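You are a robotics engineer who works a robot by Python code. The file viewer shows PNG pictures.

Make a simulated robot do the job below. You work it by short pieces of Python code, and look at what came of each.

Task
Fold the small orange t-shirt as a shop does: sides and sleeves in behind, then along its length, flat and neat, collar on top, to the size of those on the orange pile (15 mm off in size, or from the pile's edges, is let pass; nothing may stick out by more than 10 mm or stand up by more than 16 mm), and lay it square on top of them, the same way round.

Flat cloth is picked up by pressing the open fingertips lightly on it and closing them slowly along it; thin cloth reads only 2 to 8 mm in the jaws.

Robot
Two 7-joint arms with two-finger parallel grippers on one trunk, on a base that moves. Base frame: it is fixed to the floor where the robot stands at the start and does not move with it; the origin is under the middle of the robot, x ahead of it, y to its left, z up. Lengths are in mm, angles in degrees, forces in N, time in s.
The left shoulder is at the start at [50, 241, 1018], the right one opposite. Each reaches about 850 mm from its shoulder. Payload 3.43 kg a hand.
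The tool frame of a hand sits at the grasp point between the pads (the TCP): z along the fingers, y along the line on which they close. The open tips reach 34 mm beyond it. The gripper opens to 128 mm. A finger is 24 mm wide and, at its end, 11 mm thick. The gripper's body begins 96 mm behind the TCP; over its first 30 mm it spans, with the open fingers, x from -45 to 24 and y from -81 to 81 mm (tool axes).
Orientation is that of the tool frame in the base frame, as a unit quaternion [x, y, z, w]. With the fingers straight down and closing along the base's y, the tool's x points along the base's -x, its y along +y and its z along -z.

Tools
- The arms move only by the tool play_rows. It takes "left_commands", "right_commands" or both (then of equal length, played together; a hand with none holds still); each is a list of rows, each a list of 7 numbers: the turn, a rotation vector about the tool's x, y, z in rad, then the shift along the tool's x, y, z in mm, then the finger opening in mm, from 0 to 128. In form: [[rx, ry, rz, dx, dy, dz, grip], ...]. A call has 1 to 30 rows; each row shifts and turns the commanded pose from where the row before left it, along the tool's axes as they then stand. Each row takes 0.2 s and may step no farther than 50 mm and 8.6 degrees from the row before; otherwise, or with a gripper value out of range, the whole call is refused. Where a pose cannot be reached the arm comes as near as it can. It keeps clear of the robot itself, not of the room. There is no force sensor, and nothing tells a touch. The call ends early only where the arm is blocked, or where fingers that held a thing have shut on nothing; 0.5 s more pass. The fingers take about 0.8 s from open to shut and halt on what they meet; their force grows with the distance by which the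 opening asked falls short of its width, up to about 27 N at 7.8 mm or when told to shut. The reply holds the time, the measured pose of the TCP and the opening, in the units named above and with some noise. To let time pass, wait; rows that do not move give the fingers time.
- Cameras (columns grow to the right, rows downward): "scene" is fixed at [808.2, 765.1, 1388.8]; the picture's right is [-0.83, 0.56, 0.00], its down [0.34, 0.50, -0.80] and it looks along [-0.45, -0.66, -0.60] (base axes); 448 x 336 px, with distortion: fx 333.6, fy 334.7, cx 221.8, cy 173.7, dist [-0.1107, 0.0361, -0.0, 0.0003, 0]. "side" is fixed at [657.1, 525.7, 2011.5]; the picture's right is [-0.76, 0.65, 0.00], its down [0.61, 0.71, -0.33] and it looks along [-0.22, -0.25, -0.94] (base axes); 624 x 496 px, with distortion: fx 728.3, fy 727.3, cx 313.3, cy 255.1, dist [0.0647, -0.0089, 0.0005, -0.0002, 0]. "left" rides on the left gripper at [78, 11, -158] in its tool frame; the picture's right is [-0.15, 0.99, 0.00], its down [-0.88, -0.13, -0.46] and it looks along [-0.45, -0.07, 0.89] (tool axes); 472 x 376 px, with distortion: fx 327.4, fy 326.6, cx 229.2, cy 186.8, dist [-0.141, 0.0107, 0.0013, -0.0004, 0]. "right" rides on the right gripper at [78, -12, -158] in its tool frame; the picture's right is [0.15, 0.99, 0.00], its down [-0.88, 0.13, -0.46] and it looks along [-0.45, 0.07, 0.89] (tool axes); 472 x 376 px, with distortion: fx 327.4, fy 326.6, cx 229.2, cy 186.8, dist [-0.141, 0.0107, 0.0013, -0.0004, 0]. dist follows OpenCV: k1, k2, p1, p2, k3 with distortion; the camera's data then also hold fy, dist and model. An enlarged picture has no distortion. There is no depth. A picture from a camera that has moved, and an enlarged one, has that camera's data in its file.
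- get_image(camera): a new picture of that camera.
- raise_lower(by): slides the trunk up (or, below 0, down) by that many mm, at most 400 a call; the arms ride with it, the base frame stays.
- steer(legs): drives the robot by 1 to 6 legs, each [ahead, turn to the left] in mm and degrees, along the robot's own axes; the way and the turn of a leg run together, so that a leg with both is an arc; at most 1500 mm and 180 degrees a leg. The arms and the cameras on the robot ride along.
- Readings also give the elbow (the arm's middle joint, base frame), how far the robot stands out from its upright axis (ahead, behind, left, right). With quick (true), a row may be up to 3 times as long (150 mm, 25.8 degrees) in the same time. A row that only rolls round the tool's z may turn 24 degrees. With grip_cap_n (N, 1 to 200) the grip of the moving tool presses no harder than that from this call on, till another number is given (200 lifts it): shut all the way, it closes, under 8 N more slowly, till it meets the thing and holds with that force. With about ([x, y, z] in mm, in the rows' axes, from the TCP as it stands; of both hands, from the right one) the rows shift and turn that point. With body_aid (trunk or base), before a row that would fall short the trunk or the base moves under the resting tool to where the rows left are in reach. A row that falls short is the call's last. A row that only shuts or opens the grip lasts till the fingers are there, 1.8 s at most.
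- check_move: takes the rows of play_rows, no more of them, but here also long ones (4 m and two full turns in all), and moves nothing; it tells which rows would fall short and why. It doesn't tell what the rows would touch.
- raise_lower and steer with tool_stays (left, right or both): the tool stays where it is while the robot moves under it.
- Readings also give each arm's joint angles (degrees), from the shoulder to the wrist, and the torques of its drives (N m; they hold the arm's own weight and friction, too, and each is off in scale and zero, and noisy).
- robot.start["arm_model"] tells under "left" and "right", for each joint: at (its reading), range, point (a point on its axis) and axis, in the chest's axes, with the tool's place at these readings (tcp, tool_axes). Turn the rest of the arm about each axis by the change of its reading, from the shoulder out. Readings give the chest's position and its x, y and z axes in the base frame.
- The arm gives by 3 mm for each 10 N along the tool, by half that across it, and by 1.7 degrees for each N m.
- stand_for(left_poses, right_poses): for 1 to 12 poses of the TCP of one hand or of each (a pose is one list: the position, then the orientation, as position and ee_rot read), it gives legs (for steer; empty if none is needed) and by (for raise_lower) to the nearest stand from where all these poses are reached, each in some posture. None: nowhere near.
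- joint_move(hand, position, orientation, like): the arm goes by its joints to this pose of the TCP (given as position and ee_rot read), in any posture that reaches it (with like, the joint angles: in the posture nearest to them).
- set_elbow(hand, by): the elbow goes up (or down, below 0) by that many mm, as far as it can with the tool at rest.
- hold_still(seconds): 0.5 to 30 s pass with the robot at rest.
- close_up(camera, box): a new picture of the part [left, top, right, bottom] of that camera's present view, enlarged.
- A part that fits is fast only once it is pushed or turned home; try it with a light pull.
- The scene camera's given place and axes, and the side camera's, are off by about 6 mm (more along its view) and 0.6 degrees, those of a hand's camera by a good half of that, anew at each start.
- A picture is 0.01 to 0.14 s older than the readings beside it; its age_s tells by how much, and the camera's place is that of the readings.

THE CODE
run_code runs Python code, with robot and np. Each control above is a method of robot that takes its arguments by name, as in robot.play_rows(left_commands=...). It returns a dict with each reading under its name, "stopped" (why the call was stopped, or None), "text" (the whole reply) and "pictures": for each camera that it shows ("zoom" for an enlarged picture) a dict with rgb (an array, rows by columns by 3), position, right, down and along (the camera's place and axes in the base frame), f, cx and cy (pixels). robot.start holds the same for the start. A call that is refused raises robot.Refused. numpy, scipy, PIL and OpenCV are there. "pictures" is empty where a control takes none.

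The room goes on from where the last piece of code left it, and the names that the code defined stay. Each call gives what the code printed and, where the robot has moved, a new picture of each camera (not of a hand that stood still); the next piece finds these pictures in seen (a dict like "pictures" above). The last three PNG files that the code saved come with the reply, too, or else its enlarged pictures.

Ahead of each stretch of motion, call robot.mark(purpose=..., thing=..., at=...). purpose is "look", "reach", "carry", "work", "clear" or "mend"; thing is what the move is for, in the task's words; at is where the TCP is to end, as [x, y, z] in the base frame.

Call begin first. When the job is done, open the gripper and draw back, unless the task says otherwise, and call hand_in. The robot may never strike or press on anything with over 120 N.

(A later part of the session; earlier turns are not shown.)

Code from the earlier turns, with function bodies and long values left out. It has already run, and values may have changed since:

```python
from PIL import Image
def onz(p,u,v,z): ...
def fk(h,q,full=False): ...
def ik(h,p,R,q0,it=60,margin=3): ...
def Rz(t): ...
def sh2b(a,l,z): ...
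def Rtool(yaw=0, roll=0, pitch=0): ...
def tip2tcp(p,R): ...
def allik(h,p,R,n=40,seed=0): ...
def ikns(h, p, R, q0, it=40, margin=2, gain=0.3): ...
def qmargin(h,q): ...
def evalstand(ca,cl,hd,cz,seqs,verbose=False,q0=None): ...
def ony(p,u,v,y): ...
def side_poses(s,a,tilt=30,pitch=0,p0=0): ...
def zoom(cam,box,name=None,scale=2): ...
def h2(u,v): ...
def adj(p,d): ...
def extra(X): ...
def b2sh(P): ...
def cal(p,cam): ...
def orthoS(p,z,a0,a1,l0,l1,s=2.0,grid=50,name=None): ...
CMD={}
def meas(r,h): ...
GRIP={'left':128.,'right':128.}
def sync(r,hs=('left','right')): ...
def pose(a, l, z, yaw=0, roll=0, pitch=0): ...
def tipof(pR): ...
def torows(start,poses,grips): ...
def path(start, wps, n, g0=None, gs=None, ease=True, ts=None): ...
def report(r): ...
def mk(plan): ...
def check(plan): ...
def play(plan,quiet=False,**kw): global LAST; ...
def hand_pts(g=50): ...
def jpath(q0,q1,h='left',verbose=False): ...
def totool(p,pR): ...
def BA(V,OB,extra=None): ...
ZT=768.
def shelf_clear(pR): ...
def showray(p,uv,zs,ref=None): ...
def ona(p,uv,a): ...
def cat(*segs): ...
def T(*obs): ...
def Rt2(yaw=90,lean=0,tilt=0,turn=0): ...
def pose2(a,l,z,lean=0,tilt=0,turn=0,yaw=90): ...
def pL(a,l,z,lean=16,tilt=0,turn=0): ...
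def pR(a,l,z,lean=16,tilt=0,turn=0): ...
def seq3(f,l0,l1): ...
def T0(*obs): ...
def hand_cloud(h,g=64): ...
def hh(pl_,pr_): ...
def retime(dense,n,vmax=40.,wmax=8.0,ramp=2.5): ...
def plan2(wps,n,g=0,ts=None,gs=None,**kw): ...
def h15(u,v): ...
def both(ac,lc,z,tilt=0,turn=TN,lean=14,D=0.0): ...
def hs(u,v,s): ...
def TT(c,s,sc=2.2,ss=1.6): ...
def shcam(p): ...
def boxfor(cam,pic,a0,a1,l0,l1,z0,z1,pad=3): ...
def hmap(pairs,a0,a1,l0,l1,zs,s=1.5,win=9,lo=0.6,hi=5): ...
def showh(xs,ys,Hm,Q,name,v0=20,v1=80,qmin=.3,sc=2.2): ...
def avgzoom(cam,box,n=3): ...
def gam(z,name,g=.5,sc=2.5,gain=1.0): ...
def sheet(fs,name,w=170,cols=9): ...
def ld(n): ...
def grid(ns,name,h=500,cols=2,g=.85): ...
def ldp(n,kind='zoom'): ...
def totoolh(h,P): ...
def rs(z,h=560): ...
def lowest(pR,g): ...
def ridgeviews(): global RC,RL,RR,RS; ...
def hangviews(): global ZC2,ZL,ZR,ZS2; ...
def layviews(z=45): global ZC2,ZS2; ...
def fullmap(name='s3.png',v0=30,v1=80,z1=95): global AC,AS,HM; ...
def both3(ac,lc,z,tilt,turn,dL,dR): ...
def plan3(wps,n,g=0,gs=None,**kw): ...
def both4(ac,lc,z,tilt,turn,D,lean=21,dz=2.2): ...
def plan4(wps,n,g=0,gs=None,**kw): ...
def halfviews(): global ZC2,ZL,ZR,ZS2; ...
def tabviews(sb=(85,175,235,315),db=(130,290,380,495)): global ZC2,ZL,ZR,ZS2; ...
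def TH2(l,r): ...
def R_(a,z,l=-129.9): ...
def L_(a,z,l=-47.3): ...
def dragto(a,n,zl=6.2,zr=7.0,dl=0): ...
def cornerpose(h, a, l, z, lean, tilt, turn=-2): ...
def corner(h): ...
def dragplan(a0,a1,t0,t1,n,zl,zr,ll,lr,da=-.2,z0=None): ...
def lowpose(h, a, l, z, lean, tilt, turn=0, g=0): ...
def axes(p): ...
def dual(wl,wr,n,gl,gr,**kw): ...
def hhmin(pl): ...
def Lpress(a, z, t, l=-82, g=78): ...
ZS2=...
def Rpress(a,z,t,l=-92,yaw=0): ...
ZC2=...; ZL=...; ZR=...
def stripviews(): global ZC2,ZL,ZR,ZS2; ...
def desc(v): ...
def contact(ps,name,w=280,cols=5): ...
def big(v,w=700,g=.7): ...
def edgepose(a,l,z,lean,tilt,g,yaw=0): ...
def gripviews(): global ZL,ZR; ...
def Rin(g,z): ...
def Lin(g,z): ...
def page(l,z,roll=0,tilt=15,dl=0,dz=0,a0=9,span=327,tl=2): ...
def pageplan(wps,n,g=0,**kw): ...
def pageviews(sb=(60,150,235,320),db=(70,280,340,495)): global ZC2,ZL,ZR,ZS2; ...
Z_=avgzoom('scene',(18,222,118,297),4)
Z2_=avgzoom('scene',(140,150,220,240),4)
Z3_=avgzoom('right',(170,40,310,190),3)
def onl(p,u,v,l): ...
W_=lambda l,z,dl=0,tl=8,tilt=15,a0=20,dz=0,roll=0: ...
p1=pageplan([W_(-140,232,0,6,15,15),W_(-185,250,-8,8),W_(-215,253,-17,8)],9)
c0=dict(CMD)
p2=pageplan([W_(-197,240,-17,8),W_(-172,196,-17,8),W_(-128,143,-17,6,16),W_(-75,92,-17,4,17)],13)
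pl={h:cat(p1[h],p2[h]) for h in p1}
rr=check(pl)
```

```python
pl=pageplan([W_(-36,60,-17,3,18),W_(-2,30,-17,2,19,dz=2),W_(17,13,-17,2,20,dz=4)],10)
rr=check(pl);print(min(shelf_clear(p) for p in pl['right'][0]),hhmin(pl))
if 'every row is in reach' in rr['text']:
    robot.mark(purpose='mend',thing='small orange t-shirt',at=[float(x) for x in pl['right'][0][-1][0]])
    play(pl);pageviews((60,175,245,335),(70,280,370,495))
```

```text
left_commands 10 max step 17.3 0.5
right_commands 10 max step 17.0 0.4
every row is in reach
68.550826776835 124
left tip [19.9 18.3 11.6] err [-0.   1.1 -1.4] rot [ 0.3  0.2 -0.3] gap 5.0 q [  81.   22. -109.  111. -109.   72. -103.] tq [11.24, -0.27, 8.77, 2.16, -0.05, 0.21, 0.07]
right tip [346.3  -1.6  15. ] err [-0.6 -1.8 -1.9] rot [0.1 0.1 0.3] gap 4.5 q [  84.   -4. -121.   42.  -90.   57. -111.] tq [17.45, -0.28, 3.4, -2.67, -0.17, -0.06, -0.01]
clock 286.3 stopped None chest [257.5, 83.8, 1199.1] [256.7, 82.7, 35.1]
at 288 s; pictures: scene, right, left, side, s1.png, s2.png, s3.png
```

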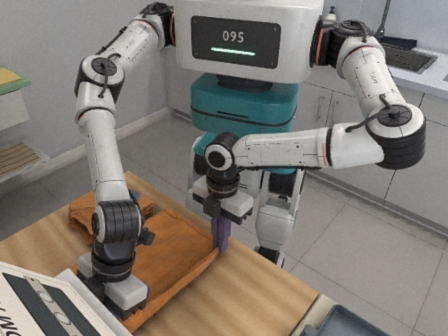

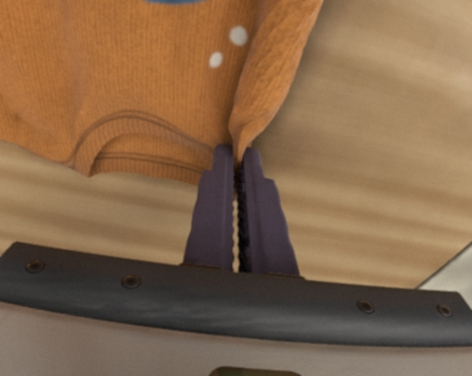

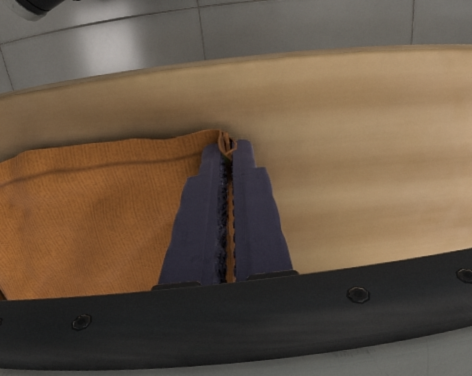

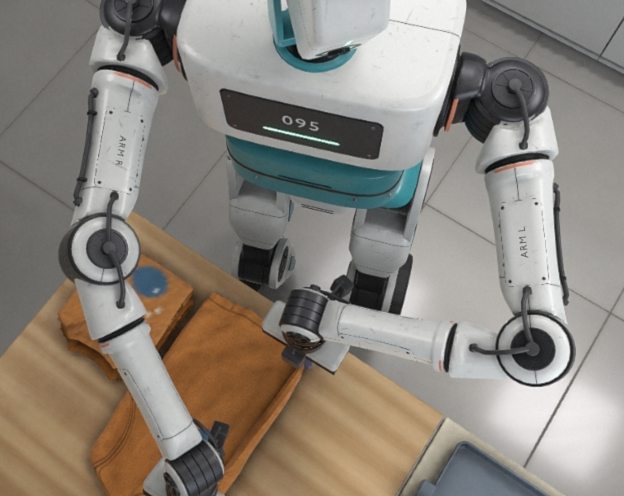

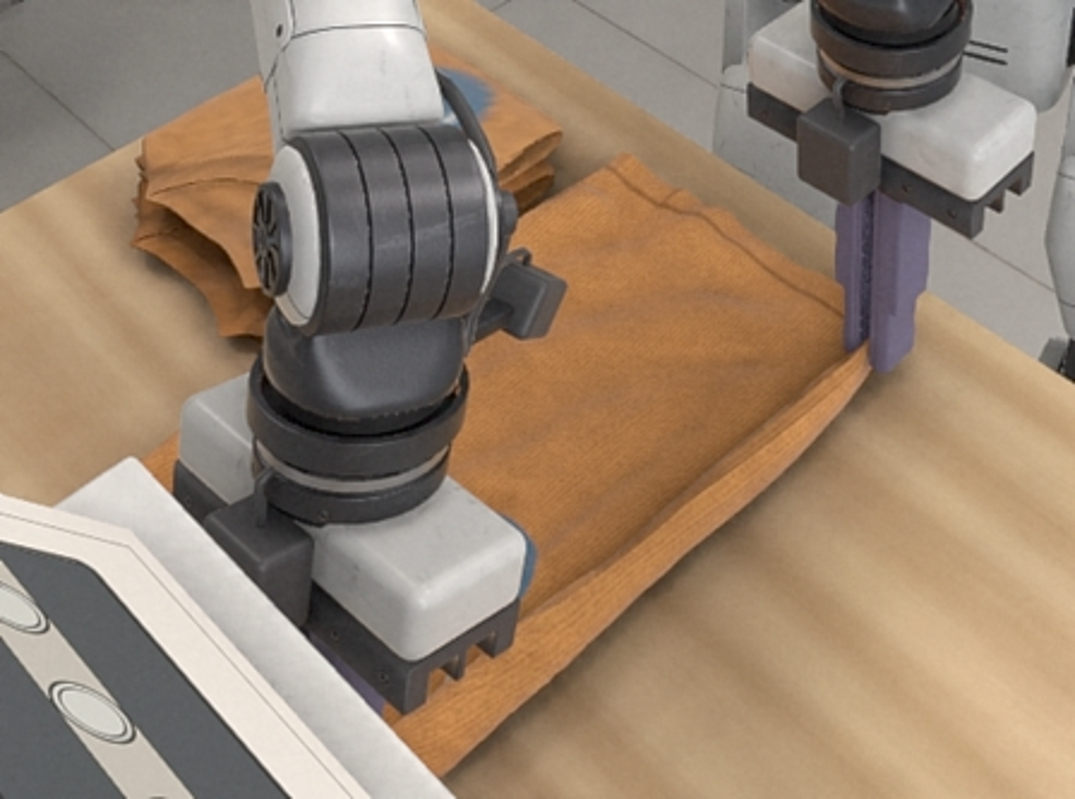

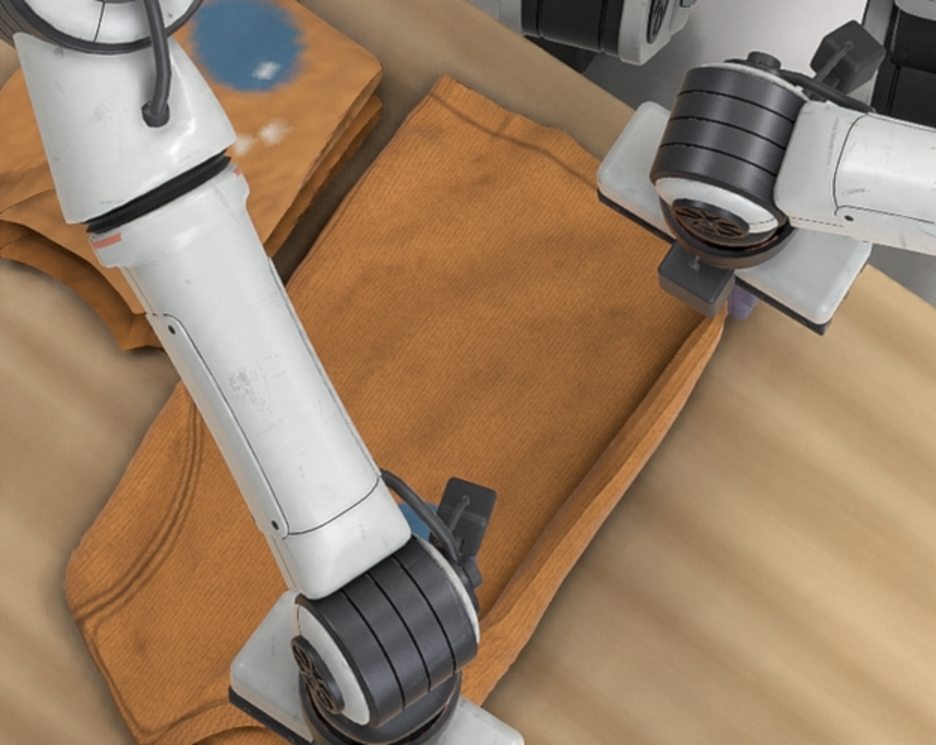

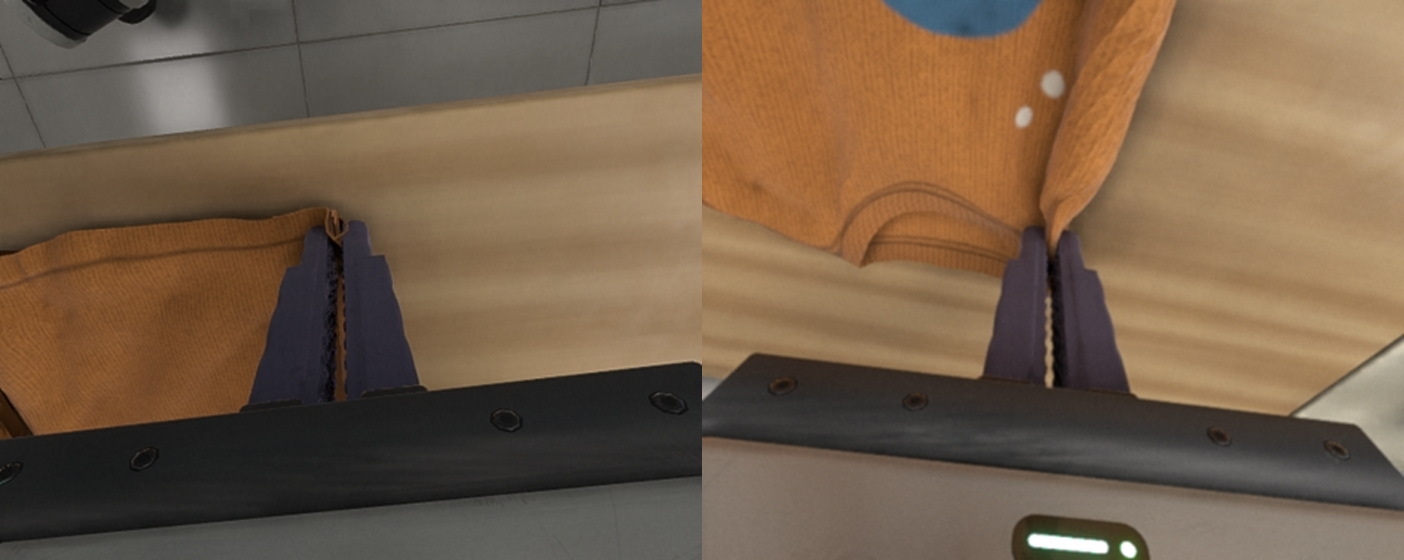

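```python
a1=dual([pose2(20,30,15,0,2,0,0),pose2(20,43,30,0,2,0,0)],[pose2(347,13,19,0,20,0,0),pose2(345,29,36,0,21,0,0)],5,[24,40],[28,52])
c0=dict(CMD);g0=dict(GRIP);CMD.update({h:a1[h][0][-1] for h in a1});GRIP.update({h:a1[h][1][-1] for h in a1})
a2=dual([pose2(20,42,58,0,2,0,0),pose2(20,-20,80,0,2,0,-1),pose2(14,-112,48,0,0,0,-3)],[pose2(343,30,68,0,21,0,0),pose2(342,-35,88,0,18,0,-1),pose2(346,-138,52,0,10,0,-3)],13,[44,46,46],[52,48,46])
CMD.update(c0);GRIP.update(g0)
pl={h:cat(a1[h],a2[h]) for h in a1}
rr=check(pl);print(min(shelf_clear(p) for p in pl['right'][0]),hhmin(pl))
if 'every row is in reach' in rr['text']:
    robot.mark(purpose='mend',thing='small orange t-shirt',at=[float(x) for x in pl['right'][0][-1][0]])
    play(pl);pageviews((60,175,245,335),(70,280,370,495))
```

```text
left_commands 18 max step 19.7 0.6
right_commands 18 max step 21.5 1.6
every row is in reach
54.59211548329683 117
left tip [  13.7 -111.    45.7] err [-0.2  0.9 -2.3] rot [ 0.2  0.1 -0.2] gap 44.3 q [  82.   -0. -104.  101. -101.   78.  -97.] tq [10.28, -0.82, 9.39, 1.89, -0.1, -0.07, 0.06]
right tip [ 346.7 -139.8   50.2] err [ 0.7 -2.  -1.8] rot [ 0.2 -0.1 -0. ] gap 47.4 q [  92.   21. -120.   63.  -83.   60. -117.] tq [16.81, -0.61, 4.77, -2.2, -0.12, 0.04, 0.06]
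clock 292.3 stopped None chest [257.5, 83.8, 1199.3] [256.7, 82.7, 35.1]
at 292 s; pictures: scene, right, left, side, s1.png, s2.png, s3.png
```

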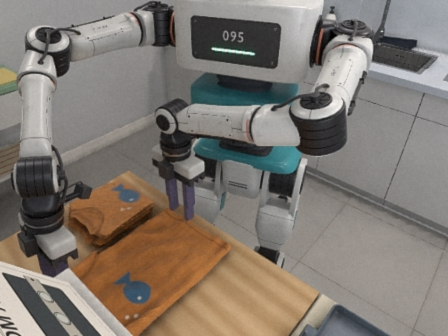

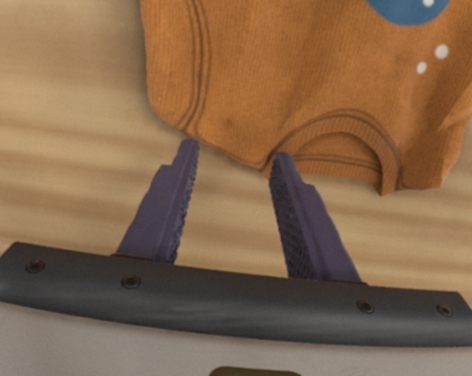

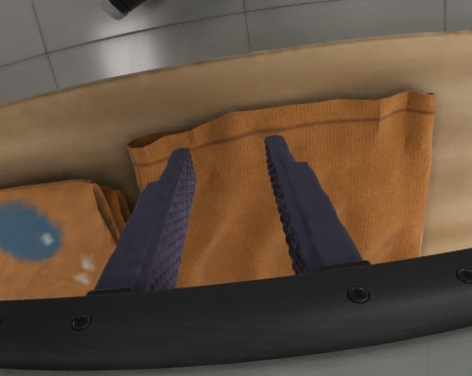

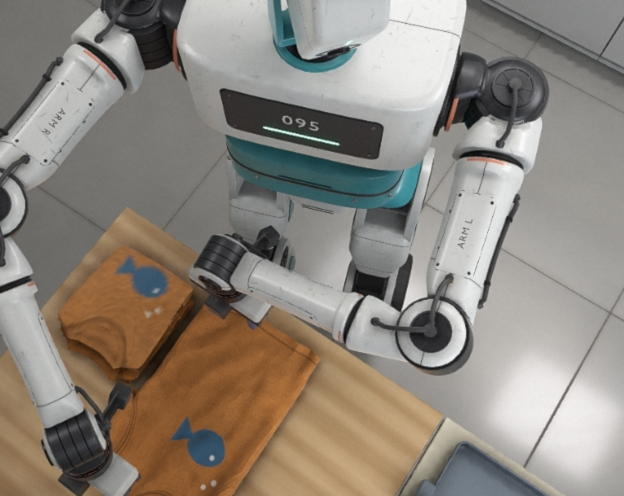

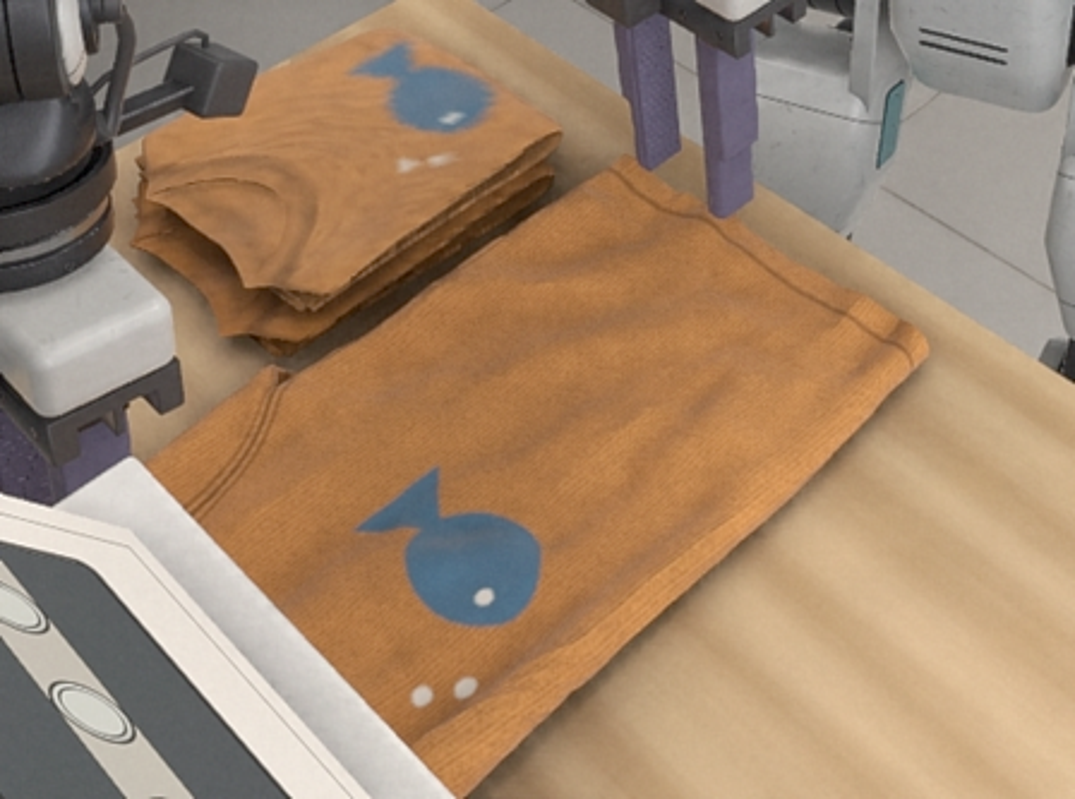

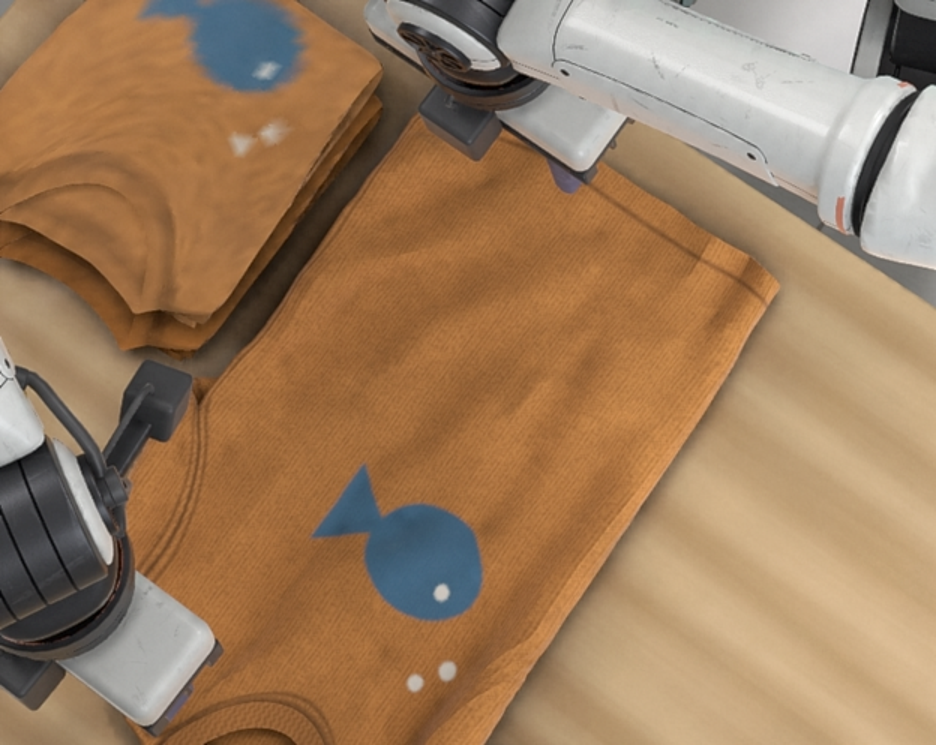

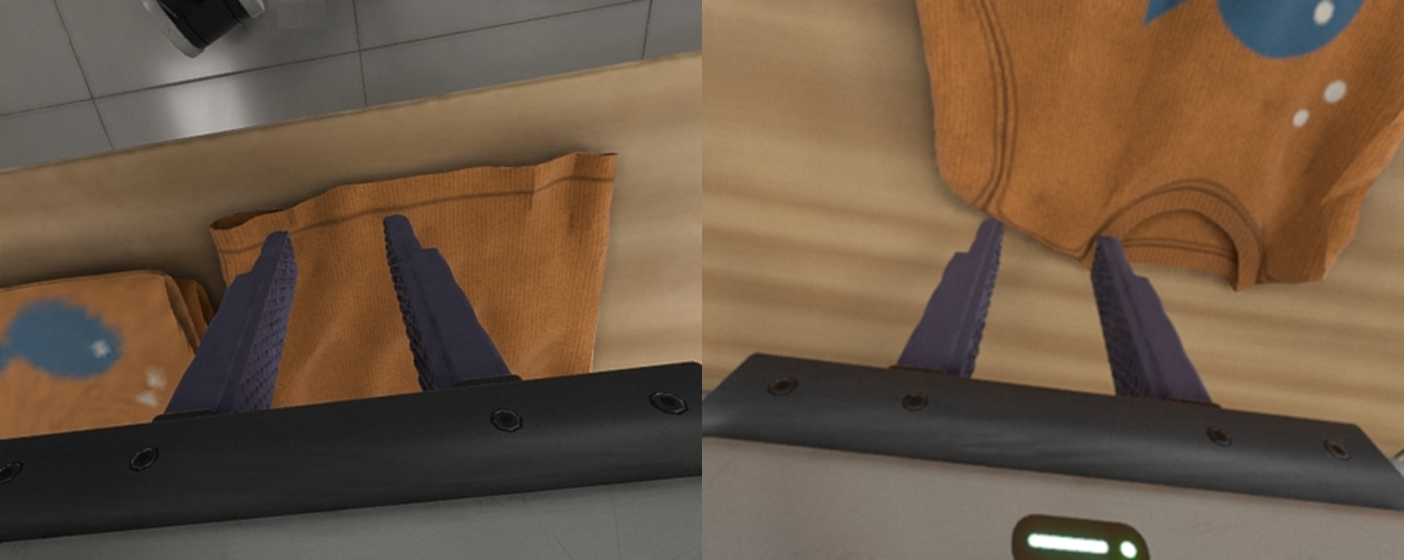

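```python
Image.fromarray(orthoS(ZR,ZT+5,220,420,-250,70,3.5,20)).save('s1.png')
Image.fromarray(orthoS(ZL,ZT+5,-40,100,-230,70,3.5,20)).save('s2.png')
AS=avgzoom('side',[100,280,330,495],3)
Image.fromarray(orthoS(AS,ZT+6,-30,350,-240,80,2.6,20)).save('s3.png')
```

```text
at 292 s; pictures: s1.png, s2.png, s3.png
```

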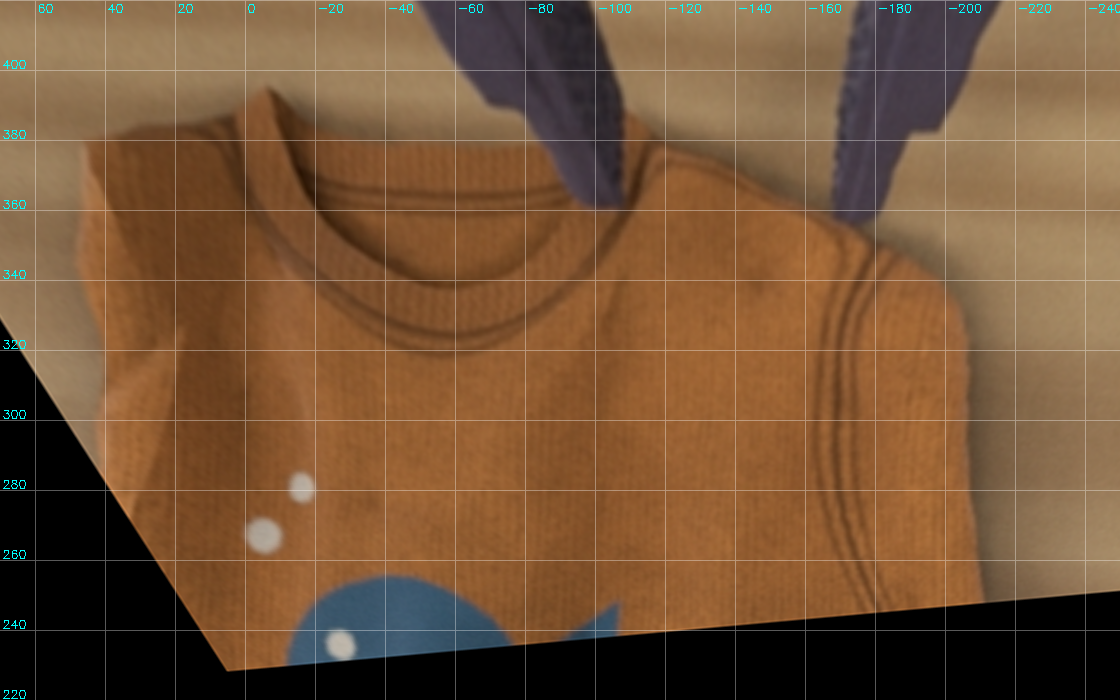

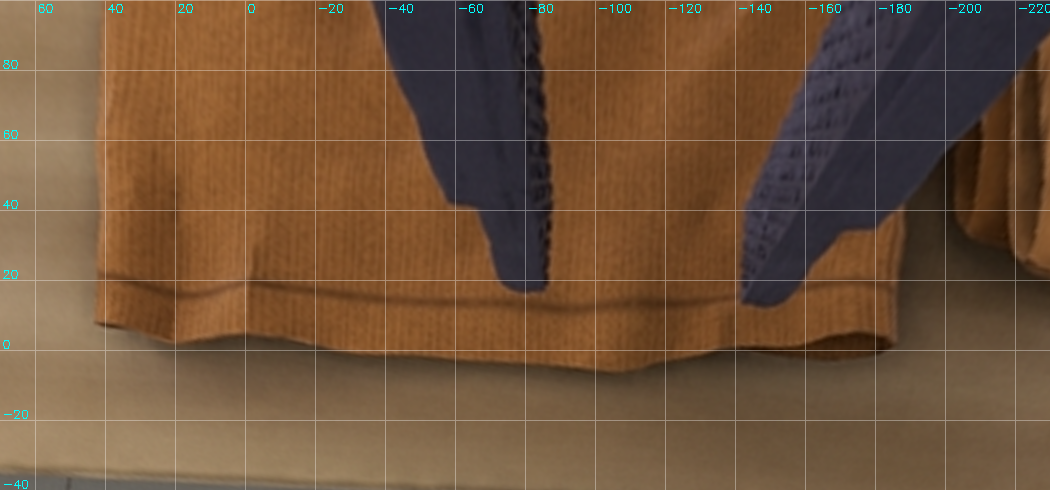

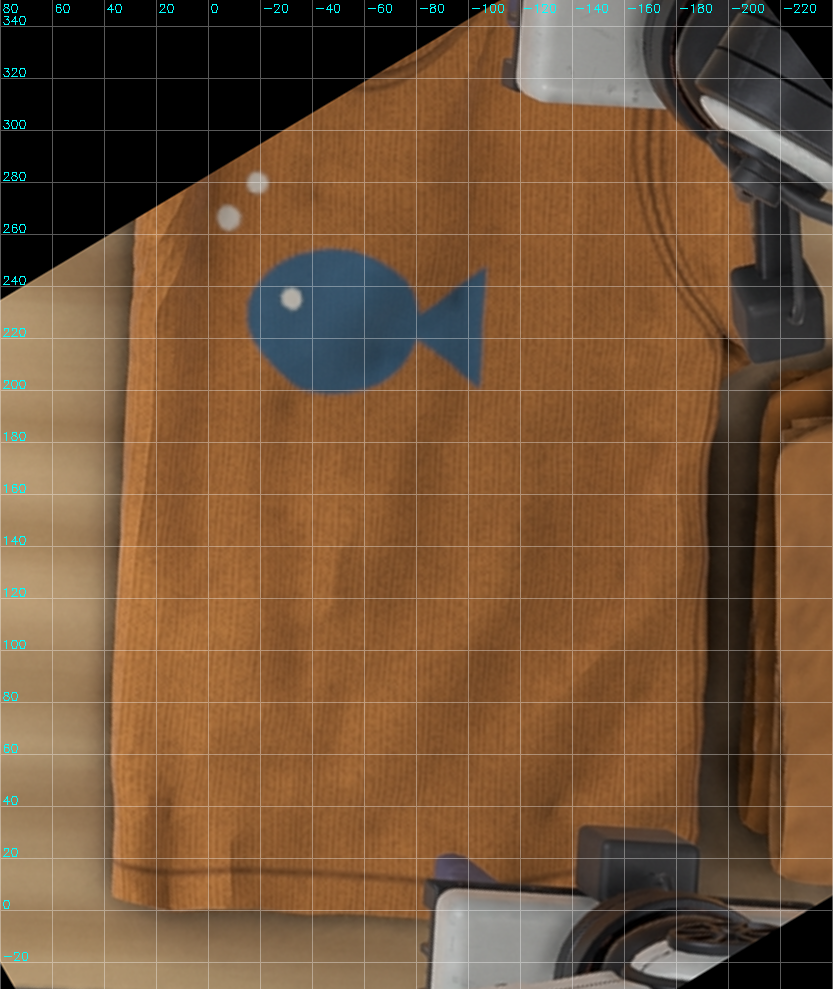

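```python
Lq=lambda z,g=46:edgepose(12,-117,z,0,0,g,-3)
Rq=lambda z,g=46:edgepose(343,-135.5,z,0,10,g,-3)
d1=dual([Lq(14),Lq(2.8)],[Rq(15),Rq(3.3)],6,[46,46],[46,46])
G_=[40,33,26,19,13,0,0]
pl={'left':cat(d1['left'],([Lq(2.8)]*7,G_)),'right':cat(d1['right'],([Rq(3.3)]*7,G_))}
rr=check(pl)
if 'every row is in reach' in rr['text']:
    robot.mark(purpose='mend',thing='small orange t-shirt',at=[float(x) for x in pl['right'][0][-1][0]])
    play(pl);pageviews((60,175,245,335),(70,280,370,495))
```

```text
left_commands 13 max step 13.1 0.0
right_commands 13 max step 13.4 0.0
every row is in reach
left tip [  11.1 -116.7    3.7] err [-0.8  0.2  0.9] rot [ 0.1  0.1 -0.4] gap 4.8 q [  78.   -2. -108.   97. -105.   75.  -97.] tq [8.84, -0.57, 6.04, 1.52, -0.14, 0.18, 0.03]
right tip [ 343.3 -137.     6.2] err [ 0.2 -1.5  0.5] rot [-0.  -0.2  0. ] gap 4.8 q [  87.   18. -120.   59.  -85.   57. -118.] tq [14.68, -0.5, 3.78, -1.57, 0.02, 0.02, 0.01]
clock 301.7 stopped None chest [256.9, 83.5, 1199.3] [256.7, 82.7, 35.1]
at 302 s; pictures: scene, right, left, side, s1.png, s2.png, s3.png
```

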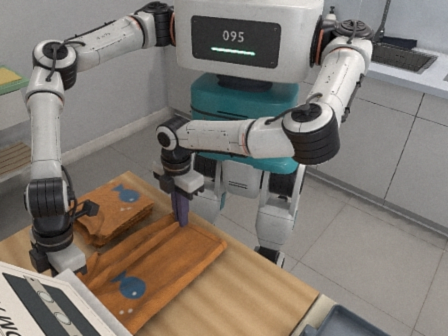

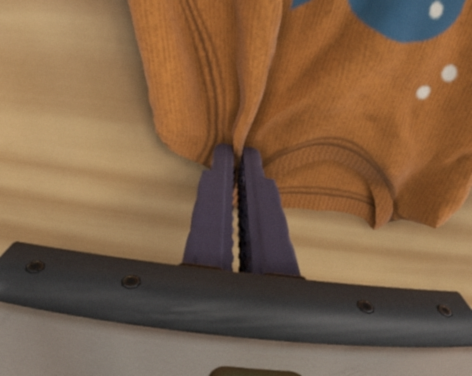

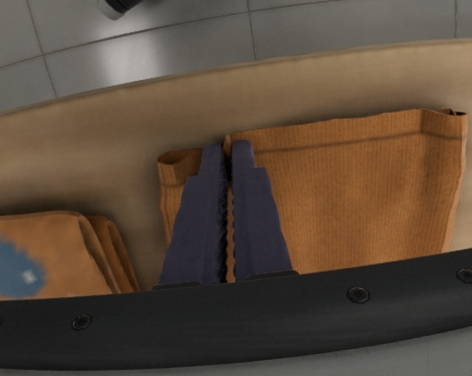

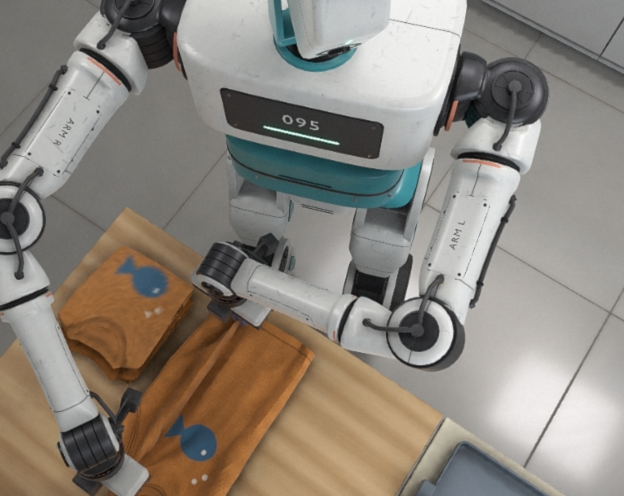

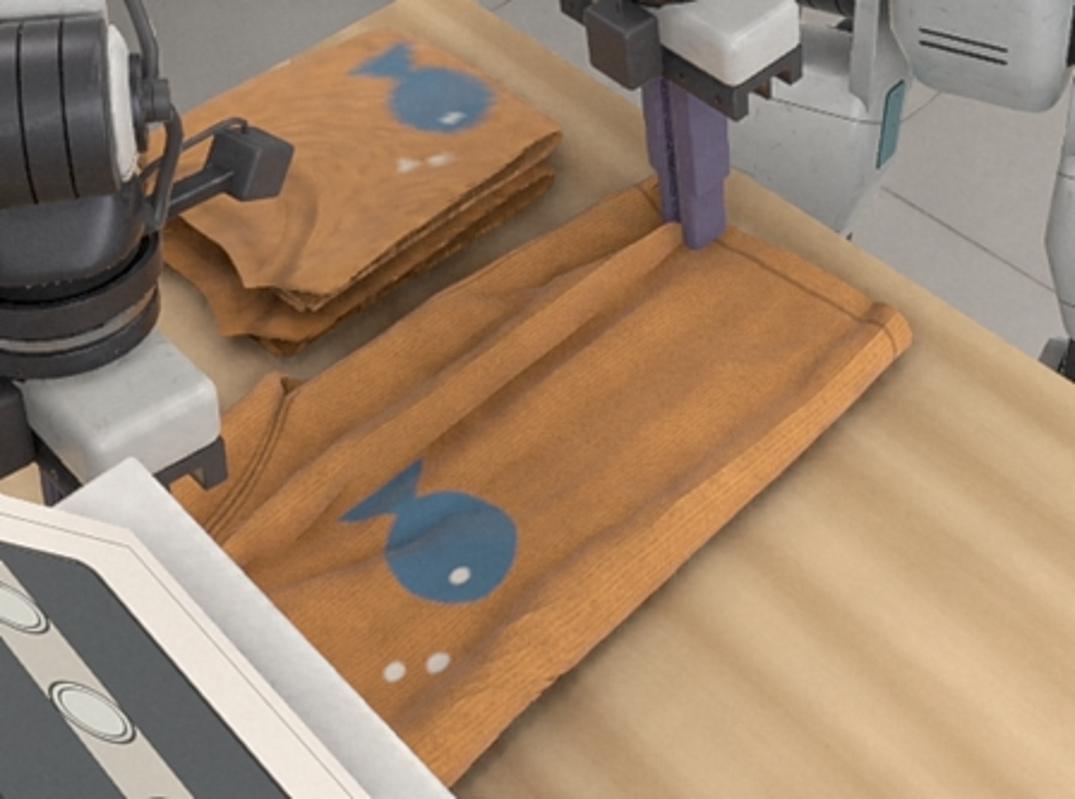

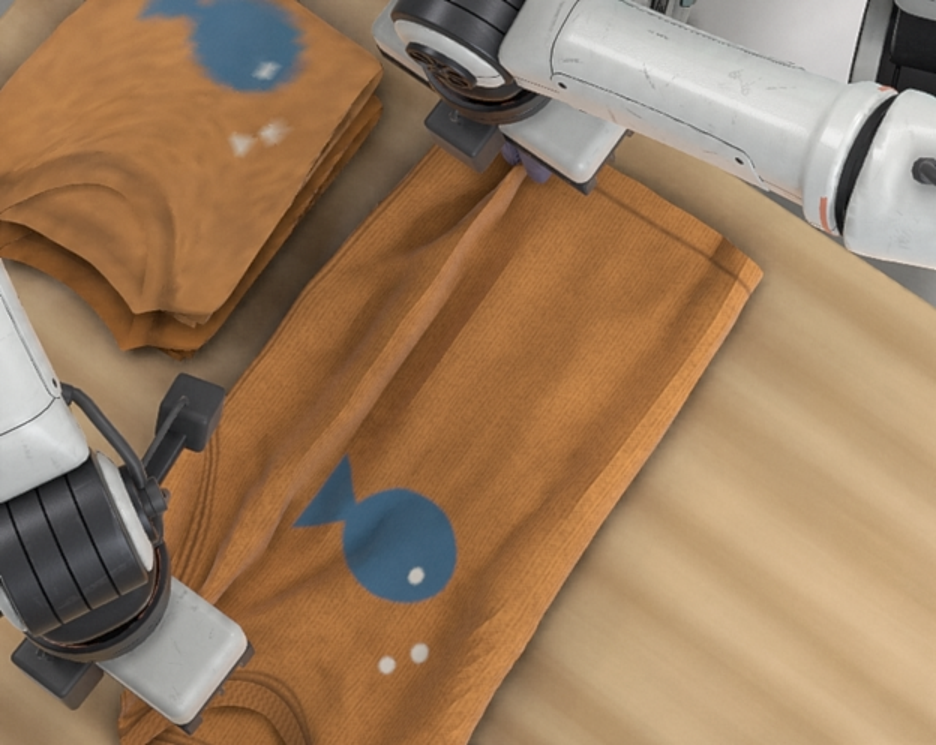

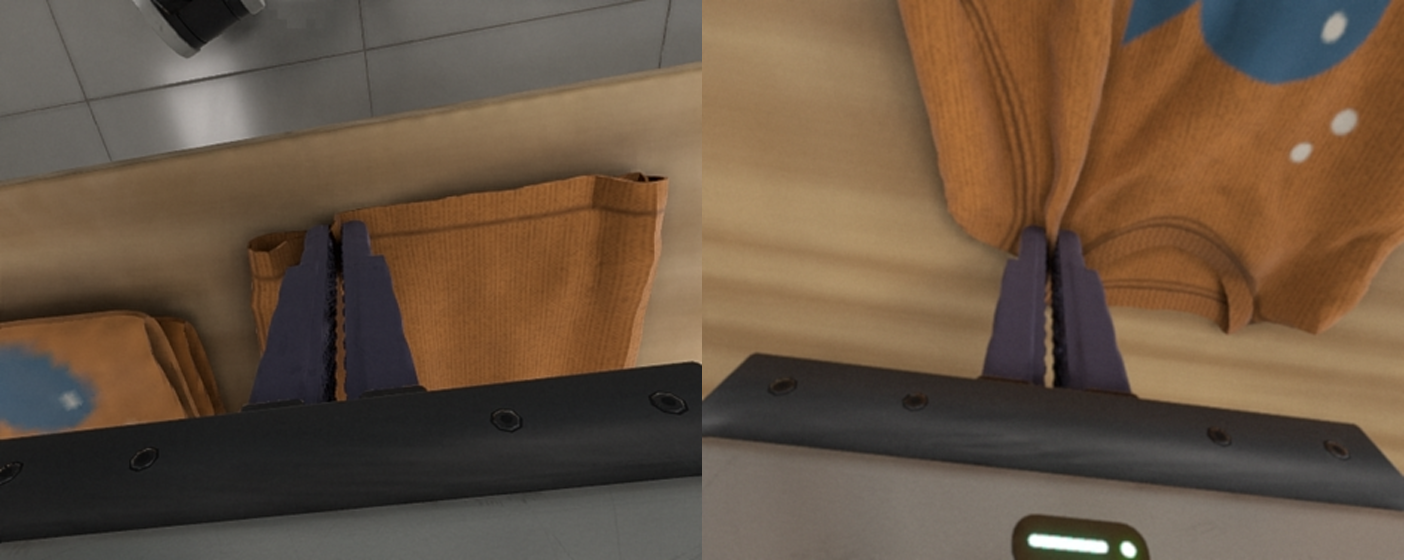

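```python
W2=lambda l,z,dl=0,tl=3,tilt=14,a0=12,dz=0,roll=0,span=333.5:dict(l=l,z=z,dl=dl,tl=tl,tilt=tilt,a0=a0,dz=dz,roll=roll,span=span)
p1=pageplan([W2(-104,45,-16,1,11,span=332.5),W2(-80,100,-10,2,13),W2(-60,160,-4,4,15),W2(-60,212,0,6,16),W2(-62,234,0,7,17)],14)
c0=dict(CMD);CMD.update({h:p1[h][0][-1] for h in p1})
p2=pageplan([W2(-44,205,0,6,18),W2(-18,174,0,5,19),W2(4,151,0,4,20)],9)
CMD.update(c0)
pl={h:cat(p1[h],p2[h]) for h in p1}
rr=check(pl);print(min(shelf_clear(p) for p in pl['right'][0]),hhmin(pl))
if 'every row is in reach' in rr['text'] and min(shelf_clear(p) for p in pl['right'][0])>20:
    robot.mark(purpose='mend',thing='small orange t-shirt',at=[float(x) for x in pl['right'][0][-1][0]])
    play(pl);pageviews((60,175,245,335),(70,280,370,495))
```

```text
left_commands 23 max step 22.3 1.4
right_commands 23 max step 22.5 1.5
every row is in reach
33.77820236727646 135
left tip [ 12.7   5.3 149.5] err [ 1.   1.1 -1.5] rot [ 0.3  0.5 -0.3] gap 4.4 q [  92.   24.  -94.  121.  -94.   86. -100.] tq [10.37, 0.66, 9.07, 1.21, -0.1, 0.02, 0.03]
right tip [345.9   2.1 149.7] err [ 0.6 -1.9 -1.2] rot [-0.   0.3  0. ] gap 4.8 q [  99.    1. -116.   53.  -86.   68. -111.] tq [17.26, 0.27, 4.32, -2.6, -0.3, -0.1, 0.02]
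clock 306.6 stopped None chest [257.6, 83.9, 1199.1] [256.7, 82.7, 35.1]
at 307 s; pictures: scene, right, left, side, s1.png, s2.png, s3.png
```

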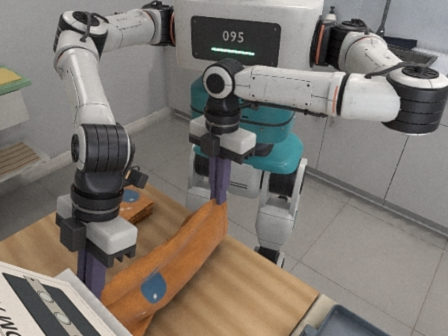

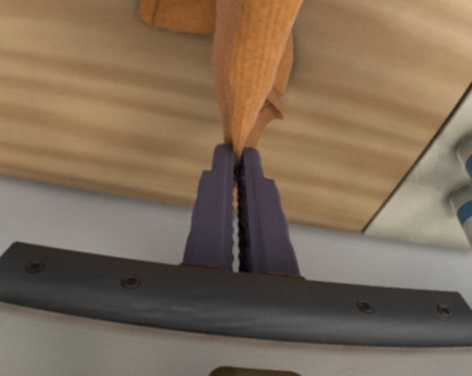

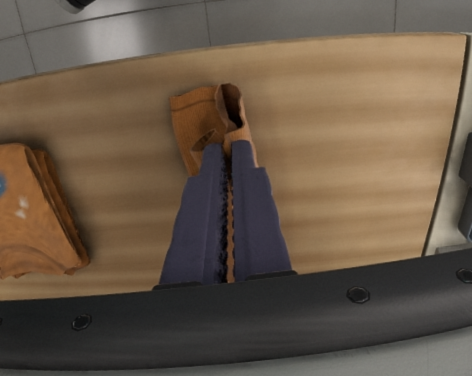

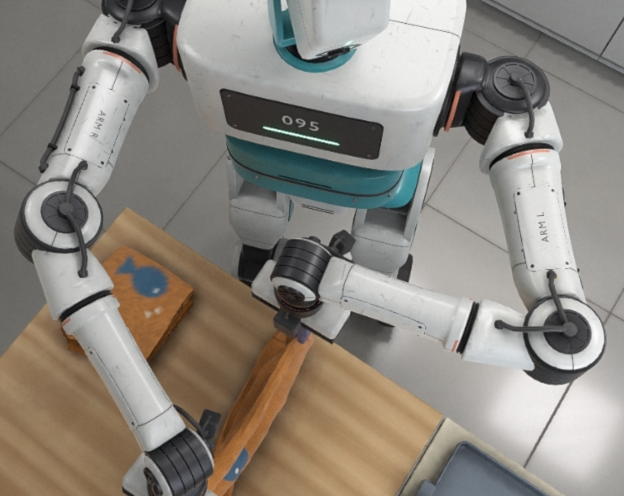

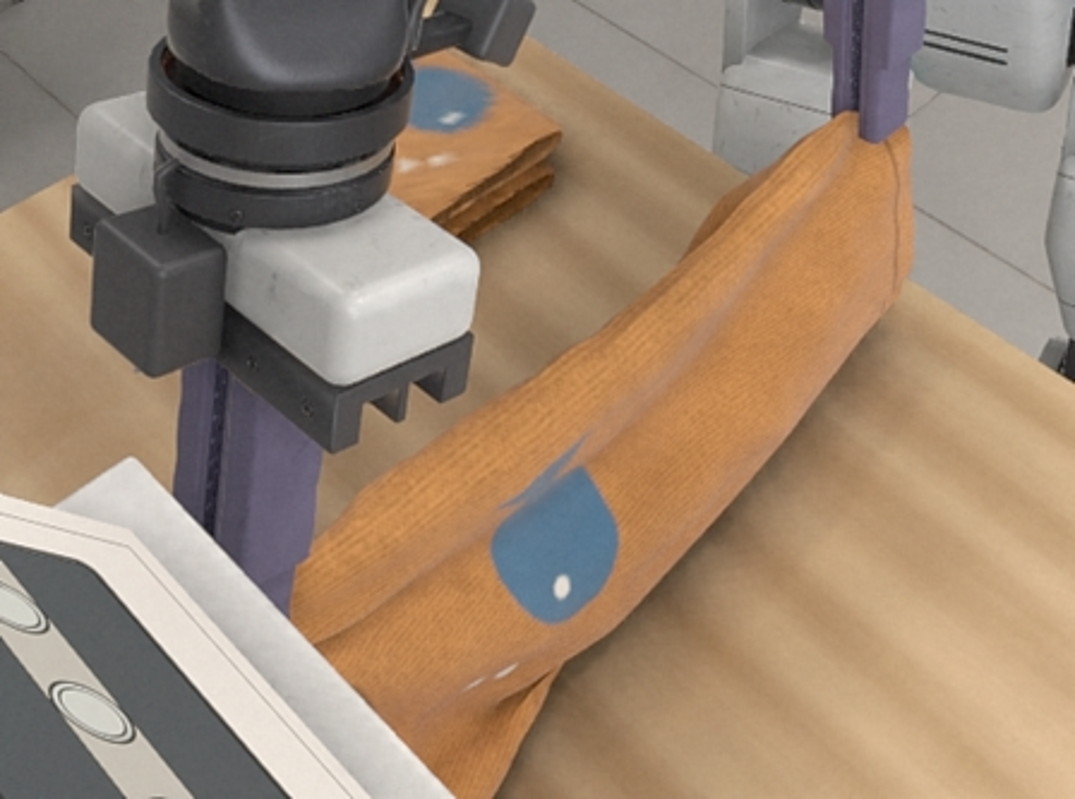

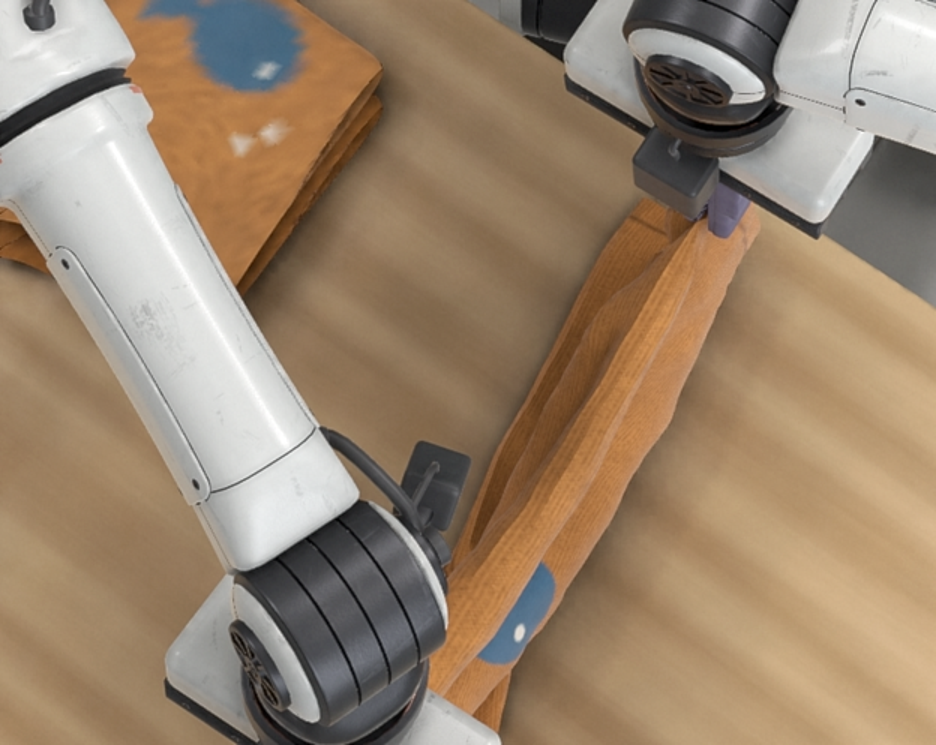

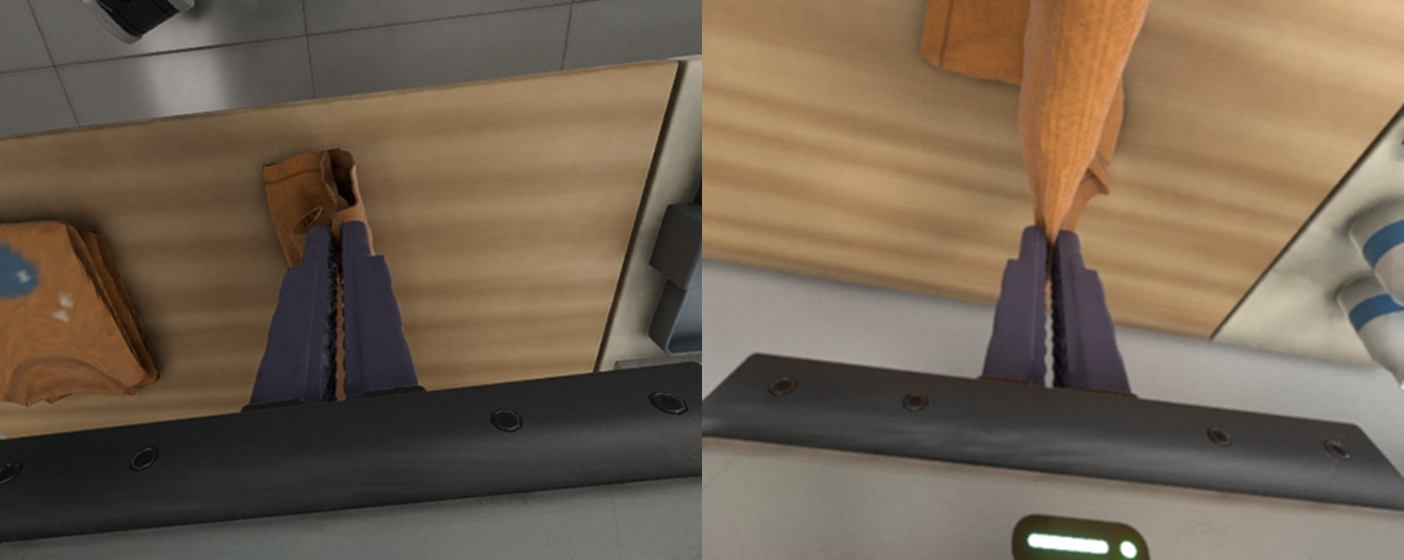

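```python
Zr=avgzoom('right',(110,0,330,175),3);Zl=avgzoom('left',(150,60,300,180),3)
AS=avgzoom('side',[170,310,340,495],3)
i1=orthoS(Zr,ZT+4,250,440,-130,70,3.2,20);i2=orthoS(Zl,ZT+4,-40,100,-80,60,4,20);i3=orthoS(AS,ZT+4,-30,320,-110,70,2.6,20)
Image.fromarray(i1).save('s1.png');Image.fromarray(i2).save('s2.png');Image.fromarray(i3).save('s3.png')
```

```text
at 307 s; pictures: s1.png, s2.png, s3.png
```

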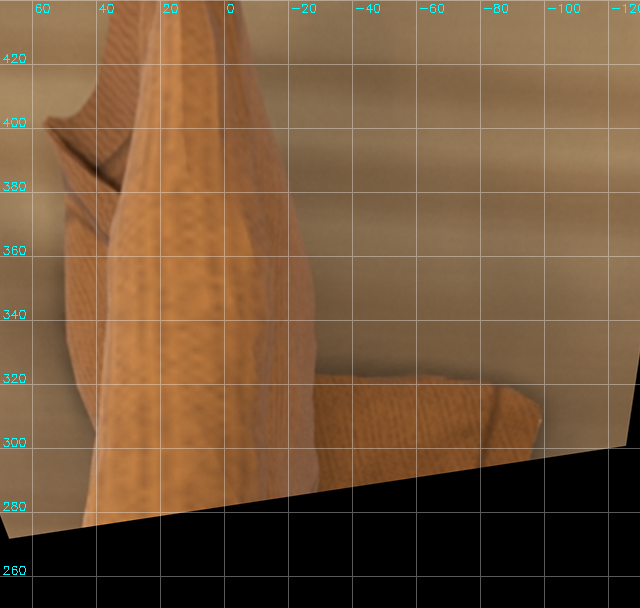

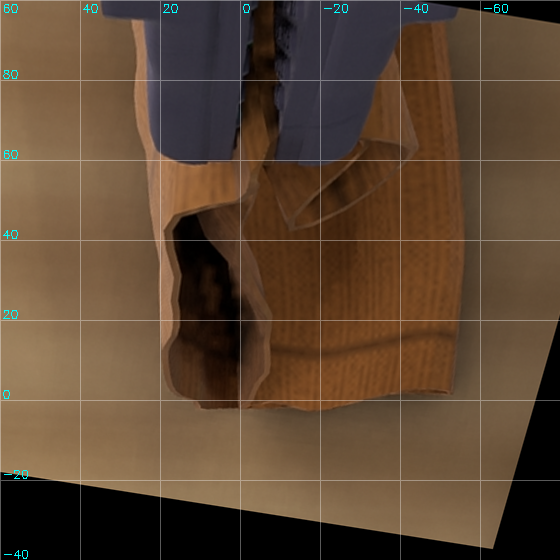

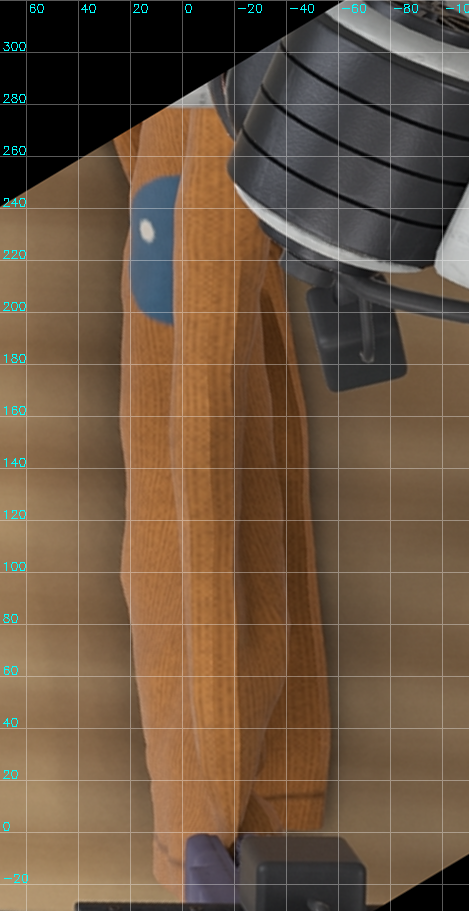

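```python
p1=pageplan([W2(-38,205,0,7,19),W2(-92,272,0,13,19),W2(-135,312,0,17,19),W2(-156,318,0,18,19)],12)
c0=dict(CMD);CMD.update({h:p1[h][0][-1] for h in p1})
p2=pageplan([W2(-140,298,0,16,19),W2(-100,256,0,12,19),W2(-52,205,0,7,19),W2(0,152,0,4,20)],15)
CMD.update(c0)
hold={h:([p1[h][0][-1]]*2,[0,0]) for h in p1}
pl={h:cat(p1[h],hold[h],p2[h]) for h in p1}
rr=check(pl);print(min(shelf_clear(p) for p in pl['right'][0]),hhmin(pl))
def footviews():
    global Zr,Zl,AS,ZC2
    Zr=avgzoom('right',(80,0,330,200),3);Zl=avgzoom('left',(150,60,300,180),3)
    AS=avgzoom('side',[150,305,340,495],3);ZC2=avgzoom('scene',(60,175,245,335),2);gam(ZC2,'s2.png',.8,2.4,1.1)
    i1=orthoS(Zr,ZT+4,250,440,-170,70,2.6,20);i2=orthoS(Zl,ZT+4,-40,100,-170,70,2.6,20);i3=orthoS(AS,ZT+4,-30,320,-170,70,2.6,20)
    Image.fromarray(np.vstack([i1,i2])).save('s1.png');Image.fromarray(i3).save('s3.png')
if 'every row is in reach' in rr['text'] and min(shelf_clear(p) for p in pl['right'][0])>20:
    robot.mark(purpose='mend',thing='small orange t-shirt',at=[float(x) for x in pl['right'][0][-1][0]])
    play(pl);footviews()
```

```text
left_commands 29 max step 26.4 2.0
right_commands 29 max step 26.5 0.4
left hand would fall short: row 11 (row 11: the arm would meet the robot's body; short by 7.0 mm and 0.0 degrees; another posture of the arm reaches the last pose; with body_aid the robot looks for a place from which the rows are in reach)
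35.030440162695065 135
at 307 s; pictures: scene, side
```

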